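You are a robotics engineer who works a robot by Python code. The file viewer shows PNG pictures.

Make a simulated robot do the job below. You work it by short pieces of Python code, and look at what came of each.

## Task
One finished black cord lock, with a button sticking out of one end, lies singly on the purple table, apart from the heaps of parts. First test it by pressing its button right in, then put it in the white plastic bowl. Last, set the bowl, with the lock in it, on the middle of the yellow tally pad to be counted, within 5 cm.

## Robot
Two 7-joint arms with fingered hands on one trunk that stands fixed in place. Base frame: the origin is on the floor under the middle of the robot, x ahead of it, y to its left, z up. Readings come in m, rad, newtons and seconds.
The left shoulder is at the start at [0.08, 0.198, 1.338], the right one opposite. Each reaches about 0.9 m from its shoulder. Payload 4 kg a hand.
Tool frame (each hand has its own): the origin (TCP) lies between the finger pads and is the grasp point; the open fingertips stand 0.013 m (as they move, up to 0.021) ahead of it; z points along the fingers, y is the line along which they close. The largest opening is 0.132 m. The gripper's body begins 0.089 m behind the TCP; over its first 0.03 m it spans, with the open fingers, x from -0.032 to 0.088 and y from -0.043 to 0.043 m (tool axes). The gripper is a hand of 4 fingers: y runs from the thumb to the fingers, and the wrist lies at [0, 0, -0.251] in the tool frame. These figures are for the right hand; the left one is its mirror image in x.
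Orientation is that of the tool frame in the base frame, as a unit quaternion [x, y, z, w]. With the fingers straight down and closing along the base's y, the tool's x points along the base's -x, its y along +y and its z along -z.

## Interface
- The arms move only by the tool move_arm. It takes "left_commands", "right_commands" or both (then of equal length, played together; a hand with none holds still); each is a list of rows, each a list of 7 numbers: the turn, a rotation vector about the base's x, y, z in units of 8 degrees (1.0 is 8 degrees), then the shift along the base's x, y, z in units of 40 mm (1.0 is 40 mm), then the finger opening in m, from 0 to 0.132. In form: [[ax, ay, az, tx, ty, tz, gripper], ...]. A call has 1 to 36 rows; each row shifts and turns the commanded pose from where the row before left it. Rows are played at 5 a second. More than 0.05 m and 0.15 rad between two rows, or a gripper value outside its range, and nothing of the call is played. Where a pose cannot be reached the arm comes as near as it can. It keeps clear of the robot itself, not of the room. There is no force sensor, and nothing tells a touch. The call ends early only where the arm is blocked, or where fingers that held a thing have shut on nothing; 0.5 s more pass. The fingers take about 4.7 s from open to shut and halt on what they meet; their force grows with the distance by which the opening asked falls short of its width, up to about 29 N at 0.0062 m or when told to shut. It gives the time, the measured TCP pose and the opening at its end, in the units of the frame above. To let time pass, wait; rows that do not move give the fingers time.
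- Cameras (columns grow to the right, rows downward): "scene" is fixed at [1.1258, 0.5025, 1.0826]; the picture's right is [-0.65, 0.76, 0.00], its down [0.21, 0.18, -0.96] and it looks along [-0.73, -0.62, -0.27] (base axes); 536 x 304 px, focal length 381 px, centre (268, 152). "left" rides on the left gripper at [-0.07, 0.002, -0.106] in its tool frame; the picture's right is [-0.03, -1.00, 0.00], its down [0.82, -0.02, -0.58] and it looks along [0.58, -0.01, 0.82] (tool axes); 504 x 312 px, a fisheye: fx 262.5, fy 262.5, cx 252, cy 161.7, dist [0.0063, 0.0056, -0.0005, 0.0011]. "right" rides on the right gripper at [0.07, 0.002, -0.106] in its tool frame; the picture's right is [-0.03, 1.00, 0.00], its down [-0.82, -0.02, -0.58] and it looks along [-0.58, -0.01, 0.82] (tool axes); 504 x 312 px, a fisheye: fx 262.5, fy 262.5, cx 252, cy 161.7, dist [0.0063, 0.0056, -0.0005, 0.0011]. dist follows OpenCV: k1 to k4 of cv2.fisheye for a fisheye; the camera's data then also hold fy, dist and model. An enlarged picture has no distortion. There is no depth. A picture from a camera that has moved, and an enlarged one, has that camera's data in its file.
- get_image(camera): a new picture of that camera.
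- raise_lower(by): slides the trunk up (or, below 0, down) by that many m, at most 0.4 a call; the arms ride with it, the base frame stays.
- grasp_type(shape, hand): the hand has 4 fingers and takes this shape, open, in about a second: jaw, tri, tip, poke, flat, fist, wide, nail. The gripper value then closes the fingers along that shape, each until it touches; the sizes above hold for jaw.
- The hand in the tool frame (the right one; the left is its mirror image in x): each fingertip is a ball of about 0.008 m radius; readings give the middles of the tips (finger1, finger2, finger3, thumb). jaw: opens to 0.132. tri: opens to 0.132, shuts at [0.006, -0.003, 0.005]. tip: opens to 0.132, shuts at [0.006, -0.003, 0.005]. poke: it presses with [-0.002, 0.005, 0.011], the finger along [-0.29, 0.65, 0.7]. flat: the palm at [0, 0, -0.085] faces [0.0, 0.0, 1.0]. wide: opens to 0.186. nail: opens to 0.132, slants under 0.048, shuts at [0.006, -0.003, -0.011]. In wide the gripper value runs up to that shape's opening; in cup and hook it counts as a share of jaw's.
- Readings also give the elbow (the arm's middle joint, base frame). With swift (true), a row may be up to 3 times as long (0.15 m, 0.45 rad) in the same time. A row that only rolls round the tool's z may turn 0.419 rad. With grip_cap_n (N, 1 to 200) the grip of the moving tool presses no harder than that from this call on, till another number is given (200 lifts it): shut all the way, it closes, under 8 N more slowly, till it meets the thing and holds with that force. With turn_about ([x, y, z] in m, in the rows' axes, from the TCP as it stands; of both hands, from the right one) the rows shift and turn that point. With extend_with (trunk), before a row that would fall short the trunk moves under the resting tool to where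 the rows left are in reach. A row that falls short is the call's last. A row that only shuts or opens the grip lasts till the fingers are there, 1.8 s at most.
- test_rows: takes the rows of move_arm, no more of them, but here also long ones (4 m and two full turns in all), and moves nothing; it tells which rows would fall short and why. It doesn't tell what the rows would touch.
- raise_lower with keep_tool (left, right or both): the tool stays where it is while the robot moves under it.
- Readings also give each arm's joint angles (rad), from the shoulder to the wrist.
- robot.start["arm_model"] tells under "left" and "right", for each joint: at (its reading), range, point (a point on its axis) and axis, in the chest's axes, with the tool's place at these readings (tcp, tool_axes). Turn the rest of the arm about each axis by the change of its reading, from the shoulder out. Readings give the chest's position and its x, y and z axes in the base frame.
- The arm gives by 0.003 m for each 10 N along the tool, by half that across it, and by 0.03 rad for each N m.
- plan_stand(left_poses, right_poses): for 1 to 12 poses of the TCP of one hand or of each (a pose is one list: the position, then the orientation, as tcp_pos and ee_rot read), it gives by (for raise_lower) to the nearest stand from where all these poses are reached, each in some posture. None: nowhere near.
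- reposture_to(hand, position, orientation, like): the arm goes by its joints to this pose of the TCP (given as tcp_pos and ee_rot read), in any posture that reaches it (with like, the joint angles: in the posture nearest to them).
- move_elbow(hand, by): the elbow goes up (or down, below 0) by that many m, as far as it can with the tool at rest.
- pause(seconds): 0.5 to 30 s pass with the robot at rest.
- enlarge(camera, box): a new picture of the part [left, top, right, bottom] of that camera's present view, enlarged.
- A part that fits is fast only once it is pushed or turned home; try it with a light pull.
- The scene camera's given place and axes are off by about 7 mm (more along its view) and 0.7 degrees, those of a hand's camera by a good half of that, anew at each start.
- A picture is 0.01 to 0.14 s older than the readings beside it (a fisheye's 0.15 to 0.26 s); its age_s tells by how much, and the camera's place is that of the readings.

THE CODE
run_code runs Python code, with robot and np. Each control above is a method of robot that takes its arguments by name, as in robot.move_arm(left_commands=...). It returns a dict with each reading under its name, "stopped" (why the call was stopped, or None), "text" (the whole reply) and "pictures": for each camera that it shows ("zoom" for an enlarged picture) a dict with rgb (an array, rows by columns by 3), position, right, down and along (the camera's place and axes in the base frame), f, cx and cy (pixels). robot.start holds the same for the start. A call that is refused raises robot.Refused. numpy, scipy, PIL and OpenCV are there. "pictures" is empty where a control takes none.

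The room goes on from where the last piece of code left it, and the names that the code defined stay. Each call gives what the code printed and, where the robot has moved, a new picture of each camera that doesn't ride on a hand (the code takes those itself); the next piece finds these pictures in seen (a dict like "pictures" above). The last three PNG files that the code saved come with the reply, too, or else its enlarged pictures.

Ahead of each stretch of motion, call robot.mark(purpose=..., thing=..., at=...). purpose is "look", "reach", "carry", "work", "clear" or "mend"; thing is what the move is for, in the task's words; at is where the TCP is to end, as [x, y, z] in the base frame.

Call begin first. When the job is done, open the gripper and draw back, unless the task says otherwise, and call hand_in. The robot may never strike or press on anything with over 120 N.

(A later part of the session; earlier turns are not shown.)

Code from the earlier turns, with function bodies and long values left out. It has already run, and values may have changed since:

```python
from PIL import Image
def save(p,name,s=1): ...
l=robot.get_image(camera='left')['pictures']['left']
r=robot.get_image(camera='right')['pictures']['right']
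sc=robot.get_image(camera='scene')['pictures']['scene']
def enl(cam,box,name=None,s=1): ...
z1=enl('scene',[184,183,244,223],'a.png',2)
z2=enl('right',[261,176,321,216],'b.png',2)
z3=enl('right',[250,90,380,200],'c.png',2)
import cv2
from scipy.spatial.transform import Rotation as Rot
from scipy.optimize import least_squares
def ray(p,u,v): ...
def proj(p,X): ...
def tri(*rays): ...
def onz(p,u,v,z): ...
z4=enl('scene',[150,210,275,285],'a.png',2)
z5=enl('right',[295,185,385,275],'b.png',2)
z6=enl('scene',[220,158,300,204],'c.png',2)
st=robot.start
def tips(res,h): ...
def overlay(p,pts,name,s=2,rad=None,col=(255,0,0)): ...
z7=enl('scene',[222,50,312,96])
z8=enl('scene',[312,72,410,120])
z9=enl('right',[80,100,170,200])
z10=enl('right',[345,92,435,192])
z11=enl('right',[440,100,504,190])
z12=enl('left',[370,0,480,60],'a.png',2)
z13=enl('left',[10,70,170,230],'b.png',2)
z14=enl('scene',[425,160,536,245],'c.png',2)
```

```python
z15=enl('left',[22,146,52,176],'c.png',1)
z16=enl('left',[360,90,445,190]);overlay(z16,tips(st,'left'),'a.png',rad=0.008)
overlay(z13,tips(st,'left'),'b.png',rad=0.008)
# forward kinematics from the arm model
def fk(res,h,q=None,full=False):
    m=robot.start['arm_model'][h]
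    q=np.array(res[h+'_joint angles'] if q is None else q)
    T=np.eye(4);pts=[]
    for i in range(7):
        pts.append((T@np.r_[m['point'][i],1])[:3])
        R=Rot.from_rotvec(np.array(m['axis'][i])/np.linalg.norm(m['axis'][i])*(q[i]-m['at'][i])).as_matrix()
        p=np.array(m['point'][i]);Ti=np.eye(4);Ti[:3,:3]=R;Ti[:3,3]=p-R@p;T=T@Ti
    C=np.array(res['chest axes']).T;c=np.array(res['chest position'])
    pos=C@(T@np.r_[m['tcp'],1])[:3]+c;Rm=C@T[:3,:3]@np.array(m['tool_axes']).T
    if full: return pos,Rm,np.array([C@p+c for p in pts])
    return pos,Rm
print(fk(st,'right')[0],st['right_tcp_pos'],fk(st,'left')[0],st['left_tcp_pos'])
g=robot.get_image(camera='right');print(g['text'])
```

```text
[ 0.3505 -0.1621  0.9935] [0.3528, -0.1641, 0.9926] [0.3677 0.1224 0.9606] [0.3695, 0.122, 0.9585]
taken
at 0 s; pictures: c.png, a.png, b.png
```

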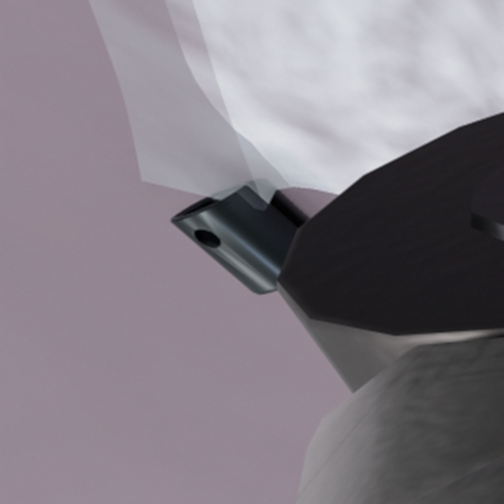

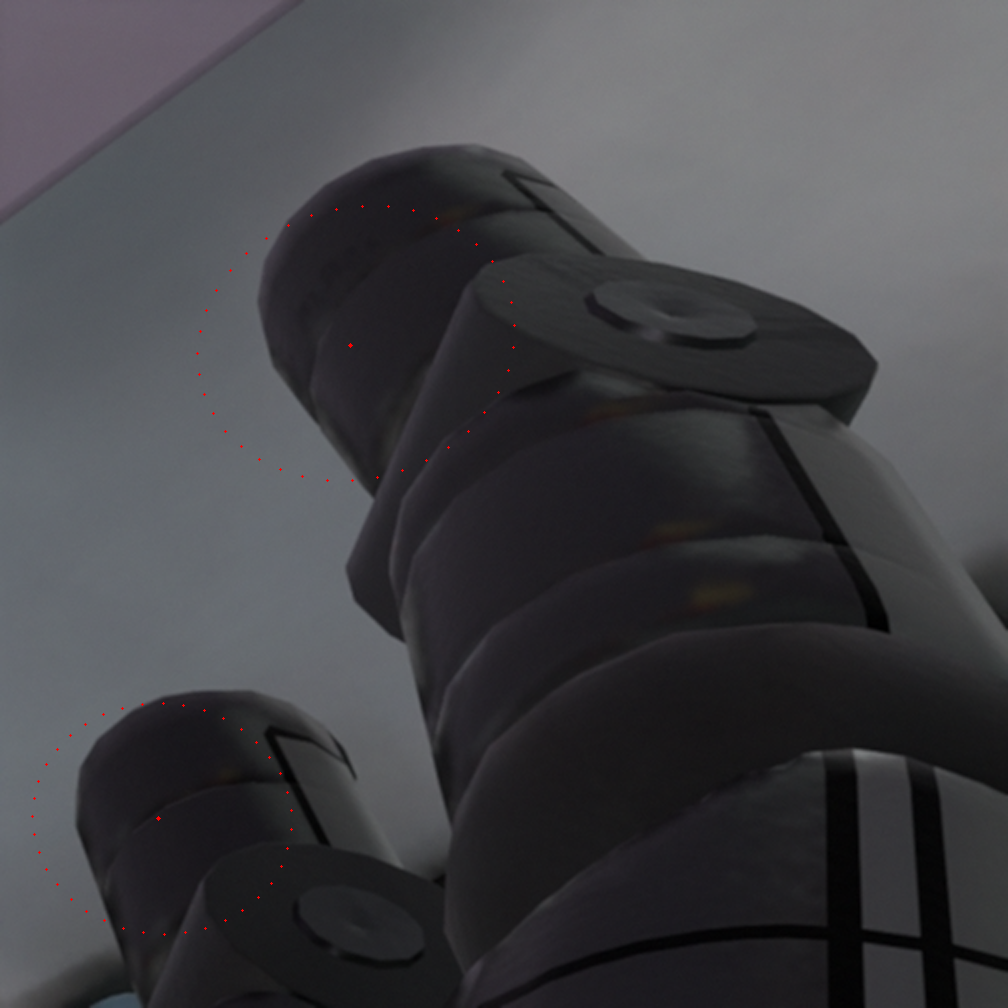

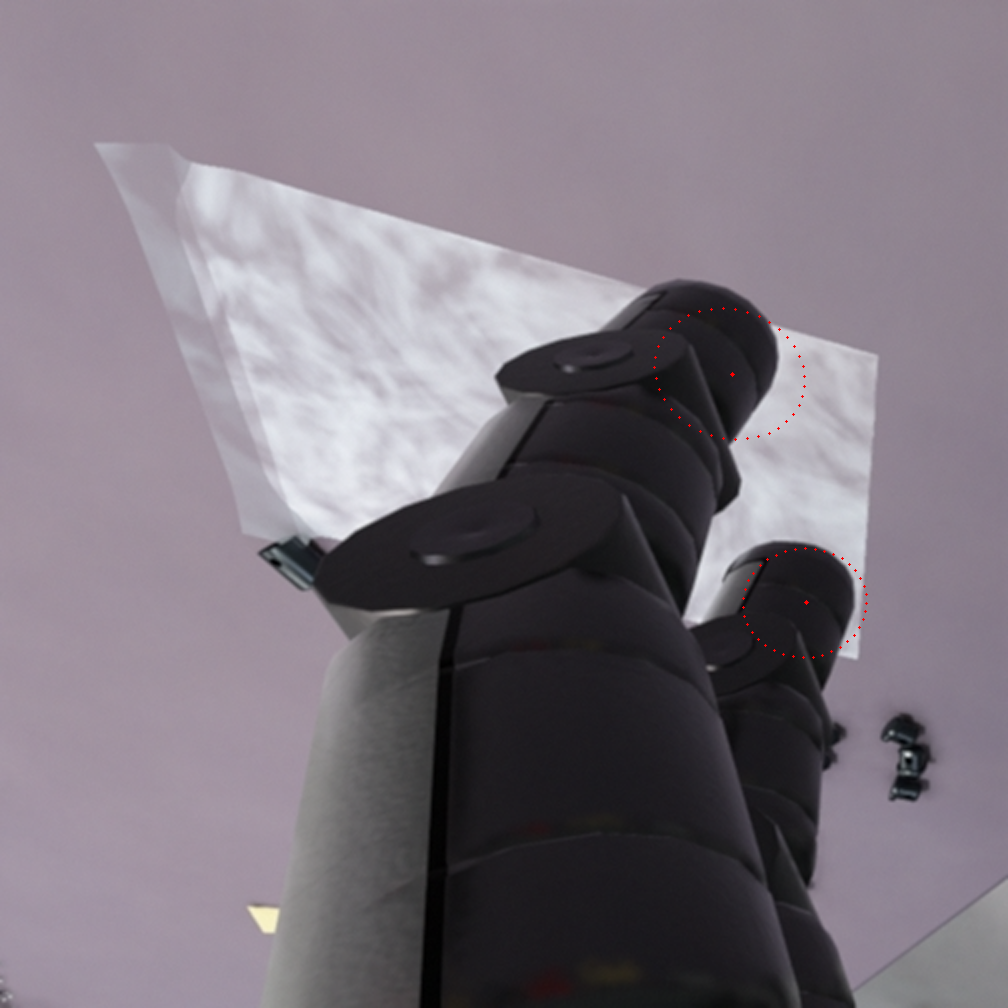

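```python
for p in (sc,z1,z4,z6,z7,z8,z14): p['cam']='scene'
for p in (r,z2,z3,z5,z9,z10,z11): p['cam']='right'
for p in (l,z12,z13,z15,z16): p['cam']='left'
CAL={c:np.zeros(7) for c in ('scene','right','left')}
def cor(p,cal=None):
    c=(cal or CAL)[p['cam']]
    A=np.stack([p['right'],p['down'],p['along']],1)
    B=A@Rot.from_rotvec(c[3:6]).as_matrix()
    q=dict(p);q['position']=p['position']+A@c[:3];q['right'],q['down'],q['along']=B.T
    q['f']=p['f']*(1+c[6])
    if 'fy' in p:q['fy']=p['fy']*(1+c[6])
    return q
def nomtips(res,h):
    t=np.array([[.018,.074,.005],[-.018,.074,.005],[-.018,-.074,.005],[.018,-.074,.005]])
    if h=='left':t[:,0]*=-1
    return Rot.from_quat(res[h+'_ee_rot']).apply(t)+res[h+'_tcp_pos']
TR=nomtips(st,'right');TL=nomtips(st,'left')
known=[(z7,TR[0],831,432,4),(z7,TR[1],726,446,4),(z7,TR[2],227,413,4),(z7,TR[3],334,401,4),
(z8,TL[0],829,449,4),(z8,TL[1],913,424,4),(z8,TL[2],241,362,4),(z8,TL[3],148,381,4),
(z9,TR[3],401,273,8),(z9,TR[2],604,775,8),(z10,TR[0],440,312,8),(z10,TR[1],276,801,8),
(z16,TL[3],418,287,8),(z16,TL[2],206,805,8),(z13,TL[0],703,346,4),(z13,TL[1],792,595,4)]
pairs={'hole':[(z1,542,273),(z2,505,535)],
'pA':[(z4,387,94),(z5,109,403)],'pB':[(z4,908,102),(z5,650,146)],'pC':[(z4,146,511),(z5,467,769)],
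'p900':[(z4,520,349),(z5,579,565)],'p1450':[(z4,497,388),(z5,601,599)],'p1200':[(z4,458,429),(z5,610,636)],
'b1':[(z14,340,301),(z13,878,356)],'b2':[(z14,610,204),(z13,858,658)]}
rim=[(z3,[(520,233),(783,460),(420,764),(158,540),(245,341),(700,648),(215,682),(700,295)]),
(z6,[(570,132),(898,245),(198,260),(330,162),(800,167),(520,367),(300,336),(780,331)]),
(z12,[(119,380),(330,634),(243,0),(906,0),(180,573),(700,418),(155,190),(540,562)])]
edge=[(z12,0,975),(z12,1007,235),(z13,1007,878),(z13,858,990),(z6,0,302),(z6,1071,258),(z14,0,99),(z14,1000,58)]
names=list(pairs)
def unpack(x):
    cal={c:x[7*i:7*i+7] for i,c in enumerate(('scene','right','left'))}
    return cal,x[21:25],x[25],x[26:28],x[28:].reshape(-1,3)
def resid(x):
    cal,bw,zt,ed,P=unpack(x);R=[]
    R+=list(cal['scene']/[.005,.005,.012,.008,.008,.008,.005])
    for c in('right','left'):R+=list(cal[c]/[.003,.003,.005,.005,.005,.005,.005])
    for p,X,u,v,s in known:R+=list((proj(cor(p,cal),X)[0]*2-[u,v])/s)
    for n,X in zip(names,P):
        for p,u,v in pairs[n]:R+=list((proj(cor(p,cal),X)[0]*2-[u,v])/2)
        if n[0]=='p':R.append((X[2]-zt-0.006)/0.001);R.append((X[2]-P[1][2])/0.0002)
        if n[0]=='b':R.append((X[2]-zt-0.001)/0.001)
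    for p,pts in rim:
        q=cor(p,cal)
        for u,v in pts:R.append((np.linalg.norm(onz(q,u/2,v/2,bw[2])[:2]-bw[:2])-bw[3])/0.001)
    for p,u,v in edge:
        X=onz(cor(p,cal),u/2,v/2,zt);R.append((X[0]*np.cos(ed[0])+X[1]*np.sin(ed[0])-ed[1])/0.003)
    return np.array(R)
x0=np.r_[np.zeros(21),.5,-.085,.78,.065,.74,.7,.3,np.array([tri(*[ray(p,u/2,v/2) for p,u,v in pairs[n]])[0] for n in names]).ravel()]
S=least_squares(resid,x0,x_scale=0.01)
CAL,bw,zt,ed,P=unpack(S.x);sd=np.sqrt(np.diag(np.linalg.inv(S.jac.T@S.jac)))
print(CAL,'\nbowl',bw,'table',zt,sd[21:26],'edge',np.degrees(ed[0]),ed[1],'cost',S.cost,len(S.fun));print(np.round(S.fun,1))
for n,X in zip(names,P):print(n,X)
padc=np.array([onz(cor(z4),u/2,v/2,P[1][2]) for u,v in[(387,94),(908,102),(821,528),(146,511)]]);print(padc,padc.mean(0))
```

```text
{'scene': array([ 0.0036,  0.0056, -0.01  ,  0.0076, -0.0099,  0.0136, -0.0022]), 'right': array([ 0.0021,  0.0001, -0.0045,  0.0041,  0.0003, -0.0011, -0.0005]), 'left': array([-0.0002,  0.0023,  0.0059,  0.0021, -0.0008,  0.0025, -0.0028])} 
bowl [ 0.4819 -0.0721  0.7776  0.0643] table 0.7384078836977391 [0.0007 0.0006 0.0006 0.0002 0.0009] edge 45.15092111170171 0.1981373750537685 cost 17.194448197747032 135
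[ 0.7  1.1 -0.8  0.9 -1.2  1.7 -0.4  0.7  0.  -0.9  0.8  0.1 -0.2 -0.1
 -0.1  0.8  1.2  0.4 -0.2  0.5 -0.6 -0.5 -0.7  0.1 -0.8 -0.1 -0.5 -0.4
 -0.4  0.7 -0.1 -0.9  0.   0.2  0.6  1.   0.9  0.1  0.7 -0.5 -0.9 -0.
  0.9  0.5 -0.8 -0.2  0.7 -0.1 -0.9  0.1  0.8  0.1 -1.1 -0.1 -0.   0.
 -0.   0.1 -0.5  0.1  0.3  0.   0.   0.  -0.  -0.   0.   0.  -0.  -0.1
 -0.3  0.2  0.2 -0.  -0.2  0.   0.3 -0.1 -0.2  0.1  0.2  0.1  0.4 -0.2
 -0.3  0.1  0.3  0.   0.2 -0.1 -0.1  0.1  0.1 -0.4  0.5 -0.3  0.4  0.4
 -0.3  0.4 -0.3  0.4  0.1 -0.2 -0.1 -0.2 -0.3  0.1 -0.3 -0.1 -0.5  1.3
 -0.  -0.3  0.7 -1.1  1.  -0.2  0.   0.3 -0.   0.4 -0.7  0.1 -0.2  0.
  0.5 -0.1 -0.4 -0.2 -0.6  0.2  0.4  0.1  0.6]
hole [ 0.6127 -0.0957  0.7501]
pA [ 0.7004 -0.0584  0.7445]
pB [0.6234 0.0459 0.7444]
pC [0.8455 0.0491 0.7444]
p900 [0.7609 0.0602 0.7445]
p1450 [0.7742 0.0683 0.7445]
p1200 [0.7891 0.0738 0.7445]
b1 [0.2958 0.2772 0.7399]
b2 [0.1533 0.3205 0.7396]
[[ 0.7008 -0.058   0.7445]
 [ 0.6234  0.0458  0.7445]
 [ 0.768   0.1536  0.7445]
 [ 0.8456  0.0493  0.7445]] [0.7345 0.0477 0.7445]
at 0 s; pictures: none, as the robot has not moved
```

```python
def lockpts(m,press=0):
    # m: rear x,y, table z, yaw, w, h, body length, gap, cap thickness, exponent
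    x,y,z,yaw,w,h,Lb,gap,ct,n=m
    a=np.array([np.cos(yaw),np.sin(yaw),0]);b=np.array([-np.sin(yaw),np.cos(yaw),0])
    t=np.linspace(0,2*np.pi,48,endpoint=False)
    cs=np.sign(np.cos(t))*abs(np.cos(t))**(2/n);sn=np.sign(np.sin(t))*abs(np.sin(t))**(2/n)
    out=[]
    for s,k in((0,1),(Lb,1),(Lb+gap-press,.97),(Lb+gap+ct-press,.9)):
        out.append(np.array([x,y,z+h/2])+s*a+np.outer(cs*w/2*k,b)+np.outer(sn*h/2*k,[0,0,1]))
    return out
def drawrings(p,rings,name,crop=None,s=4):
    q=cor(p);im=(255*(p['rgb']/255.)**0.6).astype(np.uint8)
    im=cv2.resize(im,None,fx=s,fy=s,interpolation=cv2.INTER_CUBIC)
    U=[]
    for Rg in rings:
        u=proj(q,Rg)*s;U.append(u)
        for w in u:cv2.circle(im,(int(w[0]),int(w[1])),1,(255,0,0),-1)
    if crop:
        c=np.vstack(U).mean(0).astype(int);im=im[max(0,c[1]-crop):c[1]+crop,max(0,c[0]-crop):c[0]+crop]
    Image.fromarray(im).save(name)
rear=onz(cor(z2),428/2,443/2,zt+.006);front=onz(cor(z2),566/2,555/2,zt+.006)
print(rear,front,np.linalg.norm(front-rear),np.degrees(np.arctan2(*(front-rear)[1::-1])))
print(onz(cor(z1),539/2,343/2,zt+.006))
m=[rear[0],rear[1],zt,np.arctan2(*(front-rear)[1::-1]),.014,.0118,.022,.005,.0025,2.6]
drawrings(z1,lockpts(m),'a.png',300);drawrings(z2,lockpts(m),'b.png',350)
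def Rdown(yawy):  # fingers down, tool y along the given heading
    return Rot.from_euler('z',yawy-np.pi/2)*Rot.from_quat([0,1,0,0])
for yw in (m[3],m[3]+np.pi):
    print(robot.plan_stand(right_poses=[list(np.r_[.61,-.097,.752,Rdown(yw).as_quat()]),list(np.r_[.482,-.072,.76,Rdown(yw).as_quat()])])['text'])
```

```text
[ 0.6019 -0.1054  0.7444] [ 0.6218 -0.0865  0.7444] 0.02740494617306496 43.650922909542906
[ 0.6215 -0.0869  0.7444]
by: -0.2
by: -0.2
at 0 s; pictures: scene, a.png, b.png
```

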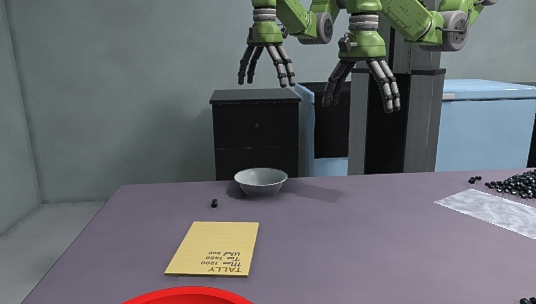

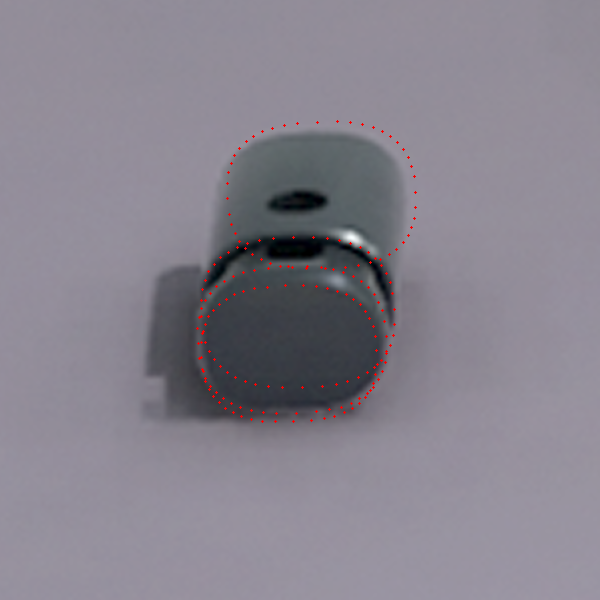

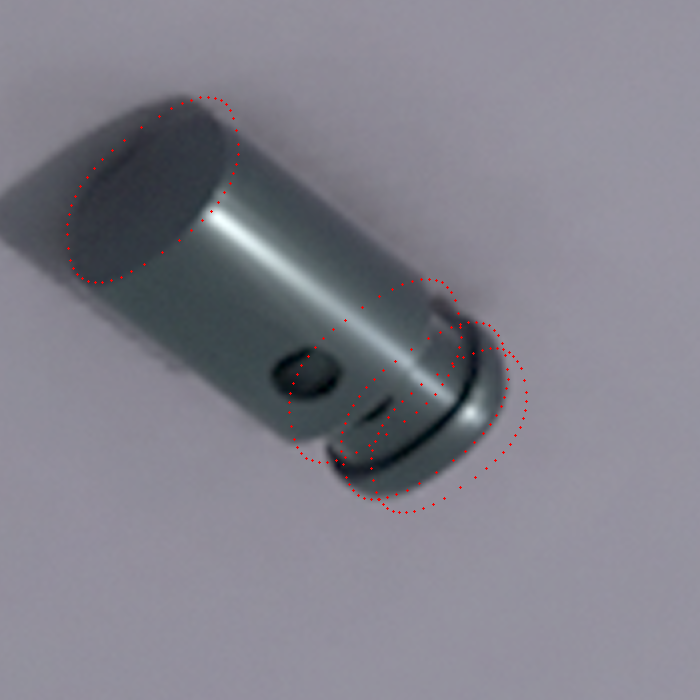

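```python
def ik(res,h,pos,Rm,dz=0,q0=None):
    m=robot.start['arm_model'][h];lo,hi=np.array(m['range']).T
    q0=np.clip(np.array(res[h+'_joint angles'] if q0 is None else q0),lo+1e-3,hi-1e-3)
    def f(q):
        p,R=fk(res,h,q);return np.r_[(p+[0,0,dz]-pos)*100,Rot.from_matrix(R@Rm.as_matrix().T).as_rotvec()*25,0.01*(q-q0)]
    s=least_squares(f,q0,bounds=(lo,hi));return s.x,np.linalg.norm(s.fun[:3])*10,np.degrees(np.linalg.norm(s.fun[3:6])/25)
yaw=np.radians(45)
for dz in (0,-.05,-.1,-.15,-.2):
    print('dz',dz)
    print('  lock',*ik(st,'right',np.array([.612,-.096,.752]),Rdown(yaw),dz))
    print('  above',*ik(st,'right',np.array([.612,-.096,.83]),Rdown(yaw),dz))
    for hd,tl in ((20,30),(20,20)):
        d=np.array([np.cos(np.radians(hd)),np.sin(np.radians(hd)),0])
        Rb=Rot.from_rotvec(np.cross([0,0,-1],d)*np.radians(tl))*Rdown(np.radians(hd))
        print('  pad',tl,*ik(st,'right',np.array([.7345,.0477,.79])-.055*d,Rb,dz))
def mkrows(p0,R0,wps):
    rows=[]
    for p,R,g in wps:
        rows.append(list(np.r_[np.degrees((R*R0.inv()).as_rotvec())/8,(np.array(p)-p0)/.04,g]));p0=np.array(p);R0=R
    return [[float(v) for v in r_] for r_ in rows]
p0=np.array(st['right_tcp_pos']);R0=Rot.from_quat(st['right_ee_rot'])
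print(robot.test_rows(right_commands=mkrows(p0,R0,[([.6,-.1,.85],Rdown(yaw),.05),([.612,-.096,.752],Rdown(yaw),.05)]))['text'])
```

```text
dz 0
  lock [-0.1868  0.7437  0.079   0.45    2.7005  1.5129  2.102 ] 0.0007957639664696124 0.0001270539088682995
  above [-0.1868  0.5099  0.4117  0.6423  2.5305  1.9016  1.9319] 0.00031465746139650394 3.8753308696950956e-05
  pad 30 [-0.3598  0.5113  0.2568  0.6264  2.8623  1.018   2.8832] 0.00044694179475665476 2.4285529371268967e-05
  pad 20 [-0.359   0.8268  0.0325  0.44    2.8356  1.1134  2.8516] 0.0009848777141475808 0.00011557121260618665
dz -0.05
  lock [-0.1868  0.5597  0.3275  0.5879  2.589   1.7786  1.9905] 0.00037807408673878586 4.9841040351412125e-05
  above [-0.1868  0.4649  0.5208  0.7198  2.419   2.1096  1.8204] 0.0002568256029319574 2.8886206184711097e-05
  pad 30 [-0.3598  0.3991  0.4413  0.7133  2.8021  1.2105  2.8209] 0.00029391450909454884 2.65879939853139e-05
  pad 20 [-0.359   0.6431  0.2808  0.5817  2.7511  1.3666  2.7657] 0.00043334884297318373 4.2599446227368556e-05
dz -0.1
  lock [-0.1868  0.4843  0.4651  0.679   2.483   1.9939  1.8845] 0.0002836212638630244 3.3442240536679194e-05
  above [-0.1868  0.4601  0.5943  0.7794  2.2878  2.3193  1.6892] 0.0002293811791846978 2.3952617495161625e-05
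  pad 30 [-0.3598  0.3498  0.5518  0.7948  2.7418  1.3869  2.7591] 0.00024096219458952643 2.4559675595845313e-05
  pad 20 [-0.359   0.5754  0.4133  0.6685  2.6791  1.5585  2.693 ] 0.0003239378549719308 3.0912571140859255e-05
dz -0.15
  lock [-0.1868  0.4585  0.5569  0.7479  2.3645  2.2006  1.7659] 0.00024237223848682873 2.6356512846480794e-05
  above [-0.1868  0.4876  0.6401  0.8251  2.1168  2.5515  1.5182] 0.00021757359857135178 2.100297084743473e-05
  pad 30 [-0.3598  0.3377  0.6327  0.8564  2.6796  1.5521  2.696 ] 0.00021255230854191854 2.28960730700849e-05
  pad 20 [-0.359   0.5575  0.5008  0.7303  2.607   1.731   2.6202] 0.00027715687573499036 2.663782447320724e-05
dz -0.2
  lock [-0.1868  0.4685  0.6176  0.8011  2.2193  2.417   1.6207] 0.00022265582804262735 2.2496187189688937e-05
  above [-0.1867  0.5399  0.672   0.8487  1.8448  2.8623  1.2461] 0.000211556030747535 1.9311406359751304e-05
  pad 30 [-0.3598  0.3558  0.6913  0.9012  2.6137  1.7112  2.6292] 0.00019717669788152714 2.1401403648351733e-05
  pad 20 [-0.359   0.5748  0.5585  0.7741  2.5309  1.8938  2.5437] 0.0002542562943776461 2.4815248126328263e-05
every row is in reach
right fingertips at the last pose, as now bent (base frame): [[0.65, -0.03, 0.748], [0.676, -0.056, 0.748], [0.571, -0.16, 0.748], [0.546, -0.135, 0.748]]
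at 0 s; pictures: scene
```

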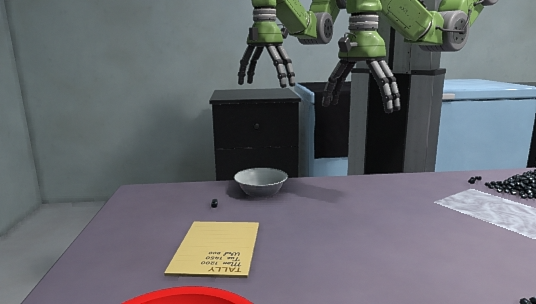

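```python
from math import comb
cmd={'p':np.array(st['right_tcp_pos'],float),'R':Rot.from_quat(st['right_ee_rot']),'g':0.132}
def bez(C,t):
    n=len(C)-1;return sum(comb(n,i)*(1-t)**(n-i)*t**i*np.array(c,float) for i,c in enumerate(C))
def ease(t):return 0.5-0.5*np.cos(np.pi*np.clip(t,0,1))
def path(p1,R1=None,g1=None,n=10,via=(),frm=None,gfrac=1.0,rfrac=(0,1)):
    f=frm or cmd;R1=f['R'] if R1 is None else R1;g1=f['g'] if g1 is None else g1
    C=[f['p'],*via,p1];ts=np.linspace(0,1,200);Q=np.array([bez(C,t) for t in ts])
    L=np.r_[0,np.cumsum(np.linalg.norm(np.diff(Q,axis=0),axis=1))]+ts*1e-9
    rv=(R1*f['R'].inv()).as_rotvec();W=[]
    for i in range(1,n+1):
        s=ease(i/n);sr=ease((i/n-rfrac[0])/(rfrac[1]-rfrac[0]))
        W.append((bez(C,np.interp(s*L[-1],L,ts)),Rot.from_rotvec(rv*sr)*f['R'],f['g']+(g1-f['g'])*min(1,i/n/gfrac)))
    return W
LOG=[]
def report(res):
    print('t',res['time_s'],'stopped',res['stopped'],'tcp',res['right_tcp_pos'],'cmd',cmd['p'],'rot err deg',np.degrees((Rot.from_quat(res['right_ee_rot'])*cmd['R'].inv()).as_rotvec()),'width',res['right_width'],'chest',res['chest position'])
    print('tips tool',res['right_fingertips'],'\nq',res['right_joint angles'])
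def go(W,**kw):
    global last
    res=robot.move_arm(right_commands=mkrows(cmd['p'],cmd['R'],W),**kw)
    cmd['p'],cmd['R'],cmd['g']=np.array(W[-1][0]),W[-1][1],W[-1][2]
    last=res;LOG.append((dict(cmd),res));report(res);return res
def enl(cam,box,name=None,s=1):
    z=robot.enlarge(camera=cam,box=[int(round(b)) for b in box])['pictures']['zoom'];z['cam']=cam
    if name: save(z,name,s)
    return z
def pic(cam):
    p=robot.get_image(camera=cam)['pictures'][cam];p['cam']=cam;return p
def zoomat(p,X,hw,hh=None,name=None,s=2):
    u=proj(cor(p),X)[0];hh=hh or hw;H,W_=p['rgb'].shape[:2]
    return enl(p['cam'],[max(0,u[0]-hw),max(0,u[1]-hh),min(W_,u[0]+hw),min(H,u[1]+hh)],name,s)
lockc=np.array([.6118,-.096,zt+.0058])
Rg=Rdown(yaw)
hover=np.r_[(lockc-Rg.apply([.009,-.002,0]))[:2],0.795]
W=path(hover,Rg,0.044,n=17,via=[[.58,-.115,.93]],gfrac=0.9)
print(robot.test_rows(right_commands=mkrows(cmd['p'],cmd['R'],W))['text'])
robot.mark(purpose='reach',thing='black cord lock',at=[float(hover[0]),float(hover[1]),0.752])
res=robot.grasp_type(shape='tip',hand='right');report(res)
res=go(W);print(res['text'])
r1=pic('right');s1=pic('scene');save(r1,'a.png',2)
y1=zoomat(s1,lockc+[0,0,.06],70,40,'b.png')
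y2=zoomat(r1,lockc+[0,0,.015],65,65,'c.png')
```

```text
every row is in reach
right fingertips at the last pose, as now bent (base frame): [[0.658, -0.035, 0.79], [0.684, -0.061, 0.79], [0.579, -0.165, 0.79], [0.554, -0.14, 0.79]]
t 0.9 stopped None tcp [0.3532, -0.1643, 0.9927] cmd [ 0.3528 -0.1641  0.9926] rot err deg [0.     0.1146 0.    ] width 0.1318 chest [0.0003, 0.0007, 1.3388]
tips tool [[0.0175, 0.0735, 0.005], [-0.0179, 0.074, 0.0058], [-0.0178, -0.0737, 0.0046], [0.0173, -0.074, 0.005]] 
q [-0.124, -0.995, 1.63, 1.424, 1.847, 2.861, 0.4]
t 5.5 stopped None tcp [0.618, -0.0992, 0.7954] cmd [ 0.6196 -0.1009  0.795 ] rot err deg [0.0439 0.1059 0.3332] width 0.0434 chest [0.0032, 0.0012, 1.3353]
tips tool [[0.0187, 0.0304, 0.005], [-0.0174, 0.03, 0.005], [-0.018, -0.0302, 0.0057], [0.0185, -0.0291, 0.0055]] 
q [-0.178, 0.59, 0.283, 0.597, 2.597, 1.766, 1.983]
time_s: 5.5
left_tcp_pos: [0.37, 0.1221, 0.9586]
left_ee_rot: [-0.001, 1.0, 0.0, -0.001]
left_width: 0.1317
left_shape: jaw
left_fingertips: [[-0.0181, 0.0734, 0.0045], [0.0177, 0.0743, 0.0044], [0.0177, -0.0742, 0.0055], [-0.0183, -0.0738, 0.005]]
left_joint angles: [-0.26, -0.838, 1.497, 1.36, 1.977, 2.717, -2.477]
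left_elbow: [0.0856, 0.1961, 1.1106]
right_tcp_pos: [0.618, -0.0992, 0.7954]
right_ee_rot: [0.38, 0.925, 0.0, -0.001]
right_width: 0.0434
right_shape: tip
right_fingertips: [[0.0187, 0.0304, 0.005], [-0.0174, 0.03, 0.005], [-0.018, -0.0302, 0.0057], [0.0185, -0.0291, 0.0055]]
right_joint angles: [-0.178, 0.59, 0.283, 0.597, 2.597, 1.766, 1.983]
right_elbow: [0.3199, -0.1539, 1.1138]
right joints allow a turn about the tool's z of: [1.047, -5.061]
trunk travel left (down, up): [-0.748, 0.092]
chest position: [0.0032, 0.0012, 1.3353]
chest axes: [[1.0, 0.0, -0.0022], [0.0, 1.0, -0.0002], [0.0022, 0.0002, 1.0]]
at 5 s; pictures: scene, a.png, b.png, c.png
```

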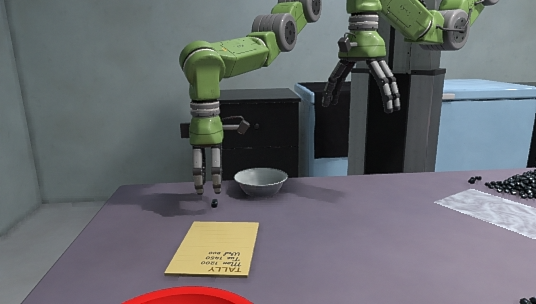

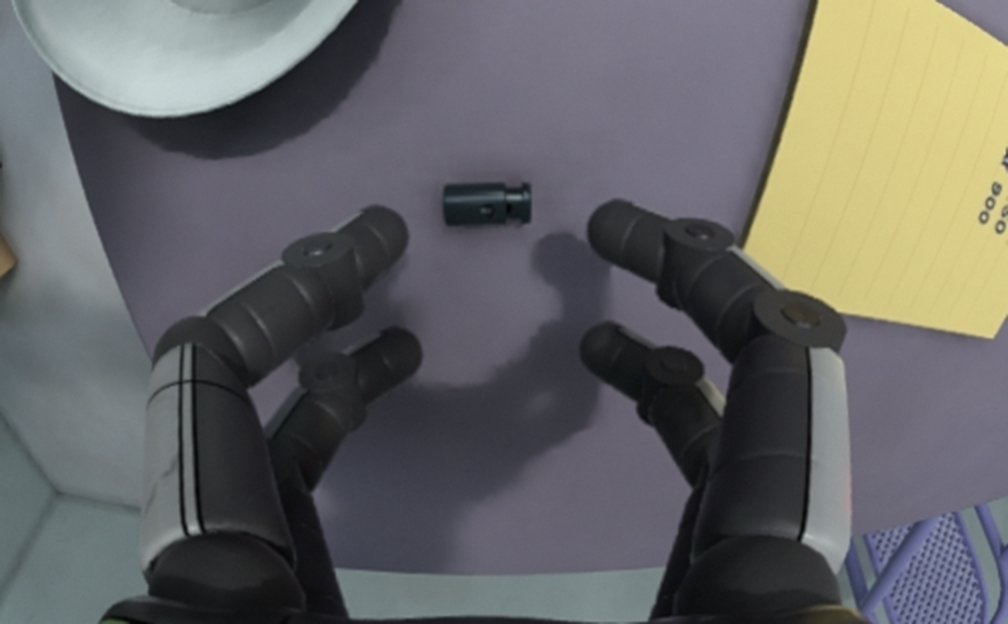

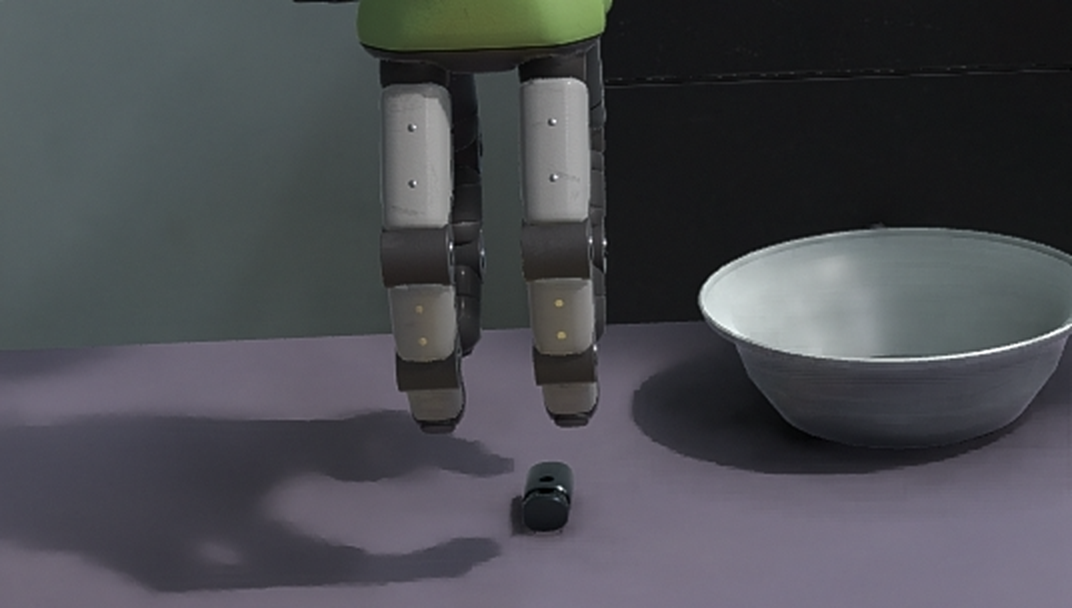

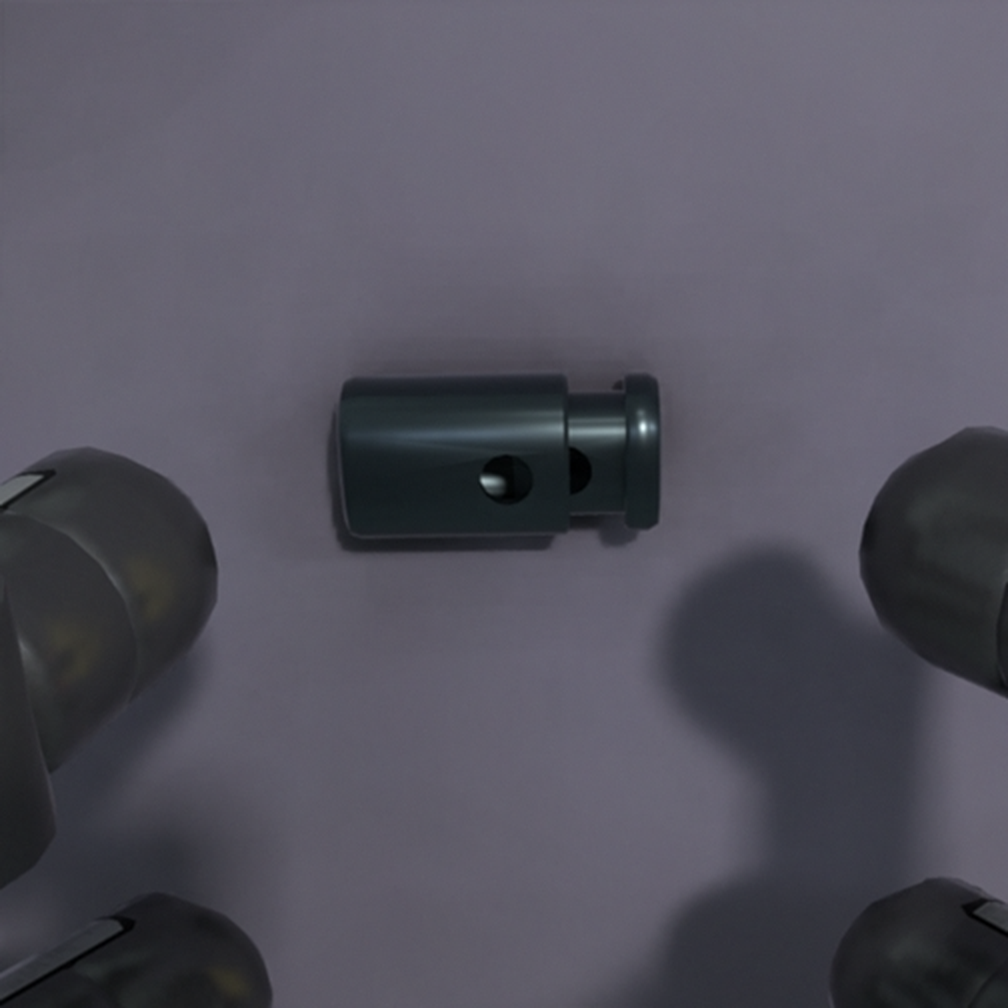

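```python
h1=last
T1=tips(h1,'right')
print(T1, fk(h1,'right')[0])
y3=zoomat(s1,lockc+[0.005,-0.005,.028],22,20);overlay(cor(y3),T1,'a.png',rad=.008)
y4=zoomat(r1,T1.mean(0),85,85);overlay(cor(y4),list(T1)+[P[0]],'b.png',rad=.008)
y5=enl('right',[360,0,504,180]);overlay(cor(y5),list(padc)+list(P[4:7]),'c.png')
print('hole',onz(cor(y2),506/2,479/2,P[0][2]),tri(ray(cor(y2),506/2,479/2),ray(cor(z2),505/2,535/2)),tri(ray(cor(y2),506/2,479/2),ray(cor(z1),542/2,273/2)))
```

```text
[[ 0.6261 -0.0644  0.7904]
 [ 0.6515 -0.0901  0.7903]
 [ 0.6096 -0.1333  0.7897]
 [ 0.5844 -0.1069  0.79  ]] [ 0.6189 -0.0991  0.7968]
hole [ 0.6104 -0.0957  0.7501] (array([ 0.6103, -0.0956,  0.752 ]), [np.float64(0.000613877557116925), np.float64(0.0006138775571168636)]) (array([ 0.6111, -0.0966,  0.7491]), [np.float64(0.0006739397750072526), np.float64(0.0006739397750071685)])
at 5 s; pictures: a.png, b.png, c.png
```

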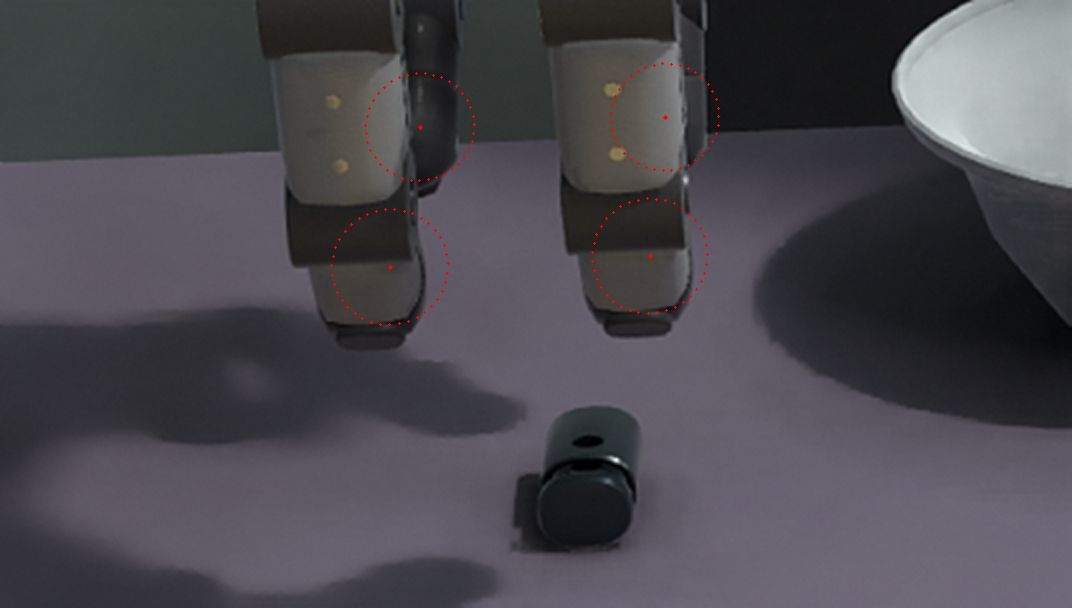

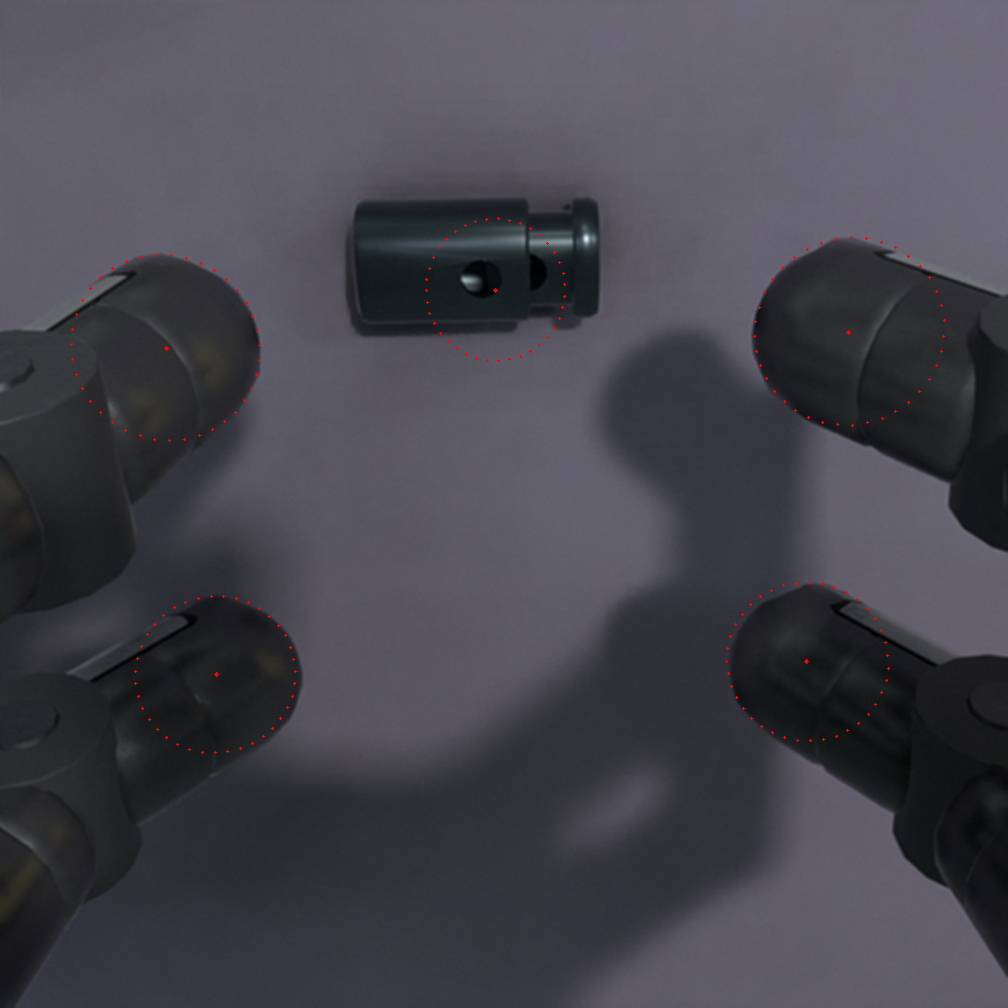

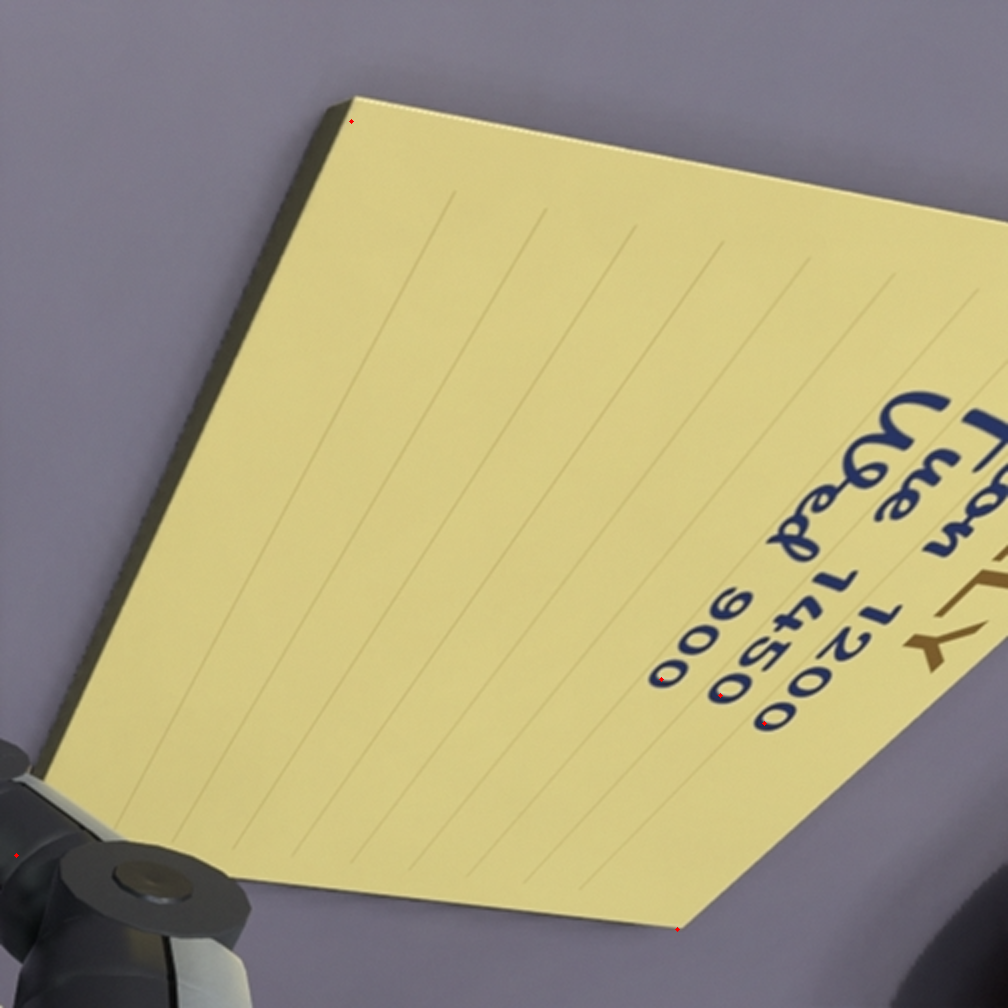

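```python
for p in (r,z2,z3,z5,z9,z10,z11): p['pose']=0
for p in (r1,y2,y4,y5): p['pose']=1
for p in (l,z12,z13,z15,z16): p['pose']='L'
poses={0:np.array(st['right_tcp_pos']),1:np.array(h1['right_tcp_pos']),'L':np.array(st['left_tcp_pos'])}
def mv(X,k,off):
    o=off[k];return Rot.from_rotvec(o[3:]).apply(X-poses[k])+poses[k]+o[:3]
def cor2(p,cal=None,off=None):
    q=cor(p,cal);off=off or OFF
    if p.get('pose') in off:
        k=p['pose'];R=Rot.from_rotvec(off[k][3:]);q['position']=mv(q['position'],k,off)
        for a in('right','down','along'):q[a]=R.apply(q[a])
    return q
kn=[(p,X,u,v,s,0 if any(np.allclose(X,t) for t in TR) else 'L') for p,X,u,v,s in known]
kn+=[(y3,T1[0],636,270,4,1),(y3,T1[1],370,283,4,1),(y3,T1[2],406,138,4,1),
     (y4,T1[0],847,333,4,1),(y4,T1[1],808,661,4,1),(y4,T1[2],218,674,4,1),(y4,T1[3],167,348,4,1)]
pr={k:list(v) for k,v in pairs.items()}
pr['hole'].append((y2,506,479));pr['pB'].append((y5,355,97));pr['pC'].append((y5,682,928))
pr['p900'].append((y5,667,674));pr['p1450'].append((y5,729,689));pr['p1200'].append((y5,775,717))
def un2(x):
    n=len(poses);return (*unpack(x[6*n:]),{k:x[6*i:6*i+6] for i,k in enumerate(poses)})
def res2(x):
    cal,bw,zt,ed,P,off=un2(x);R=[];cache={}
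    def C(p):
        if id(p) not in cache:cache[id(p)]=cor2(p,cal,off)
        return cache[id(p)]
    R+=list(cal['scene']/[.005,.005,.012,.008,.008,.008,.003])
    for c in('right','left'):R+=list(cal[c]/[.003,.003,.005,.005,.005,.005,.003])
    for k in off:R+=list(off[k]/[.001,.001,.001,.002,.002,.002])
    for p,X,u,v,s,k in kn:R+=list((proj(C(p),mv(X,k,off))[0]*2-[u,v])/s)
    for n,X in zip(names,P):
        for p,u,v in pr[n]:R+=list((proj(C(p),X)[0]*2-[u,v])/1.5)
        if n[0]=='p':R.append((X[2]-zt-0.006)/0.0005);R.append((X[2]-P[1][2])/0.0002)
        if n[0]=='b':R.append((X[2]-zt-0.001)/0.001)
    for p,pts in rim:
        for u,v in pts:R.append((np.linalg.norm(onz(C(p),u/2,v/2,bw[2])[:2]-bw[:2])-bw[3])/0.001)
    for p,u,v in edge:
        X=onz(C(p),u/2,v/2,zt);R.append((X[0]*np.cos(ed[0])+X[1]*np.sin(ed[0])-ed[1])/0.003)
    return np.array(R)
S2=least_squares(res2,np.r_[np.zeros(18),S.x],x_scale=0.01)
CAL,bw,zt,ed,P,OFF=un2(S2.x)
print(CAL,OFF,bw,zt,P[0],S2.cost,len(S2.fun),np.abs(S2.fun).max(),sep='\n')
R1=Rot.from_rotvec(OFF[1][3:])*Rot.from_quat(h1['right_ee_rot']);p1=poses[1]+OFF[1][:3]
print('true tcp',p1,'yaw',np.degrees(np.arctan2(*R1.apply([0,1,0])[1::-1])),R1.apply([0,0,1]))
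q=cor2(y2);hh=(P[0][2]-zt)
A=[onz(q,u/2,v/2,zt+hh/2) for u,v in[(355,377),(357,535),(562,374),(562,533),(648,374),(648,528),(346,456),(658,451)]]
a0=(A[0]+A[1])/2;a1=(A[2]+A[3])/2;a2=(A[4]+A[5])/2
print('h',hh,a0,a1,a2,np.degrees(np.arctan2(*(a2-a0)[1::-1])),A[6],A[7],np.linalg.norm(A[7]-A[6]))
m=[A[6][0],A[6][1],zt,np.arctan2(*(a2-a0)[1::-1]),.0135,hh,.0195,.005,.003,2.6]
_c=cor
def drawrings(p,rings,name,crop=None,s=4):
    q=cor2(p);im=(255*(p['rgb']/255.)**0.6).astype(np.uint8)
    im=cv2.resize(im,None,fx=s,fy=s,interpolation=cv2.INTER_CUBIC);U=[]
    for Rg_ in rings:
        u=proj(q,Rg_)*s;U.append(u)
        for w in u:cv2.circle(im,(int(w[0]),int(w[1])),1,(255,0,0),-1)
    if crop:
        c=np.vstack(U).mean(0).astype(int);im=im[max(0,c[1]-crop):c[1]+crop,max(0,c[0]-crop):c[0]+crop]
    Image.fromarray(im).save(name)
drawrings(z1,lockpts(m),'a.png',300);drawrings(y2,lockpts(m),'b.png',480)
# finger joints in the tool frame
def intool(p,u,v,x):
    o,d=ray(cor2(p),u,v);o=R1.inv().apply(o-p1);d=R1.inv().apply(d);return o+d*(x-o[0])/d[0]
print('dip',intool(r1,319/2,249/2,.0275),intool(r1,700/2,233/2,.0275),'pip',intool(r1,801/2,316/2,.029))
y6=zoomat(s1,T1[1]*.6+T1[2]*.4,22,12);Image.fromarray((255*(y6['rgb']/255.)**.6).astype(np.uint8)).resize((1608,912),Image.LANCZOS).save('c.png')
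```

```text
{'scene': array([ 0.0042,  0.003 , -0.0075,  0.0058, -0.0096,  0.0132,  0.    ]), 'right': array([ 0.0023, -0.0001, -0.0043,  0.0027, -0.001 , -0.0015, -0.0013]), 'left': array([ 0.    ,  0.0021,  0.0057,  0.0005, -0.0019,  0.002 ,  0.    ])}
{0: array([-0.0006,  0.0007, -0.0005,  0.0003,  0.0005, -0.    ]), 1: array([ 0.0008, -0.0003, -0.0003, -0.0008,  0.0004, -0.0001]), 'L': array([-0.0001, -0.0006,  0.0009, -0.0002,  0.    , -0.0005])}
[ 0.4806 -0.0721  0.7787  0.064 ]
0.7398575035762381
[ 0.6108 -0.0956  0.7514]
18.00670098501182
179
1.6484371180414459
true tcp [ 0.6188 -0.0995  0.7951] yaw 45.32784525558083 [-0.0022 -0.     -1.    ]
h 0.011517318006449617 [ 0.6013 -0.1053  0.7456] [ 0.6144 -0.0924  0.7456] [ 0.6198 -0.0869  0.7456] 44.92814960812164 [ 0.6005 -0.1058  0.7456] [ 0.6203 -0.0861  0.7456] 0.027881021018483058
dip [ 0.0275 -0.035  -0.0177] [ 0.0275  0.0431 -0.0142] pip [ 0.029   0.0498 -0.0472]
at 5 s; pictures: a.png, b.png, c.png
```

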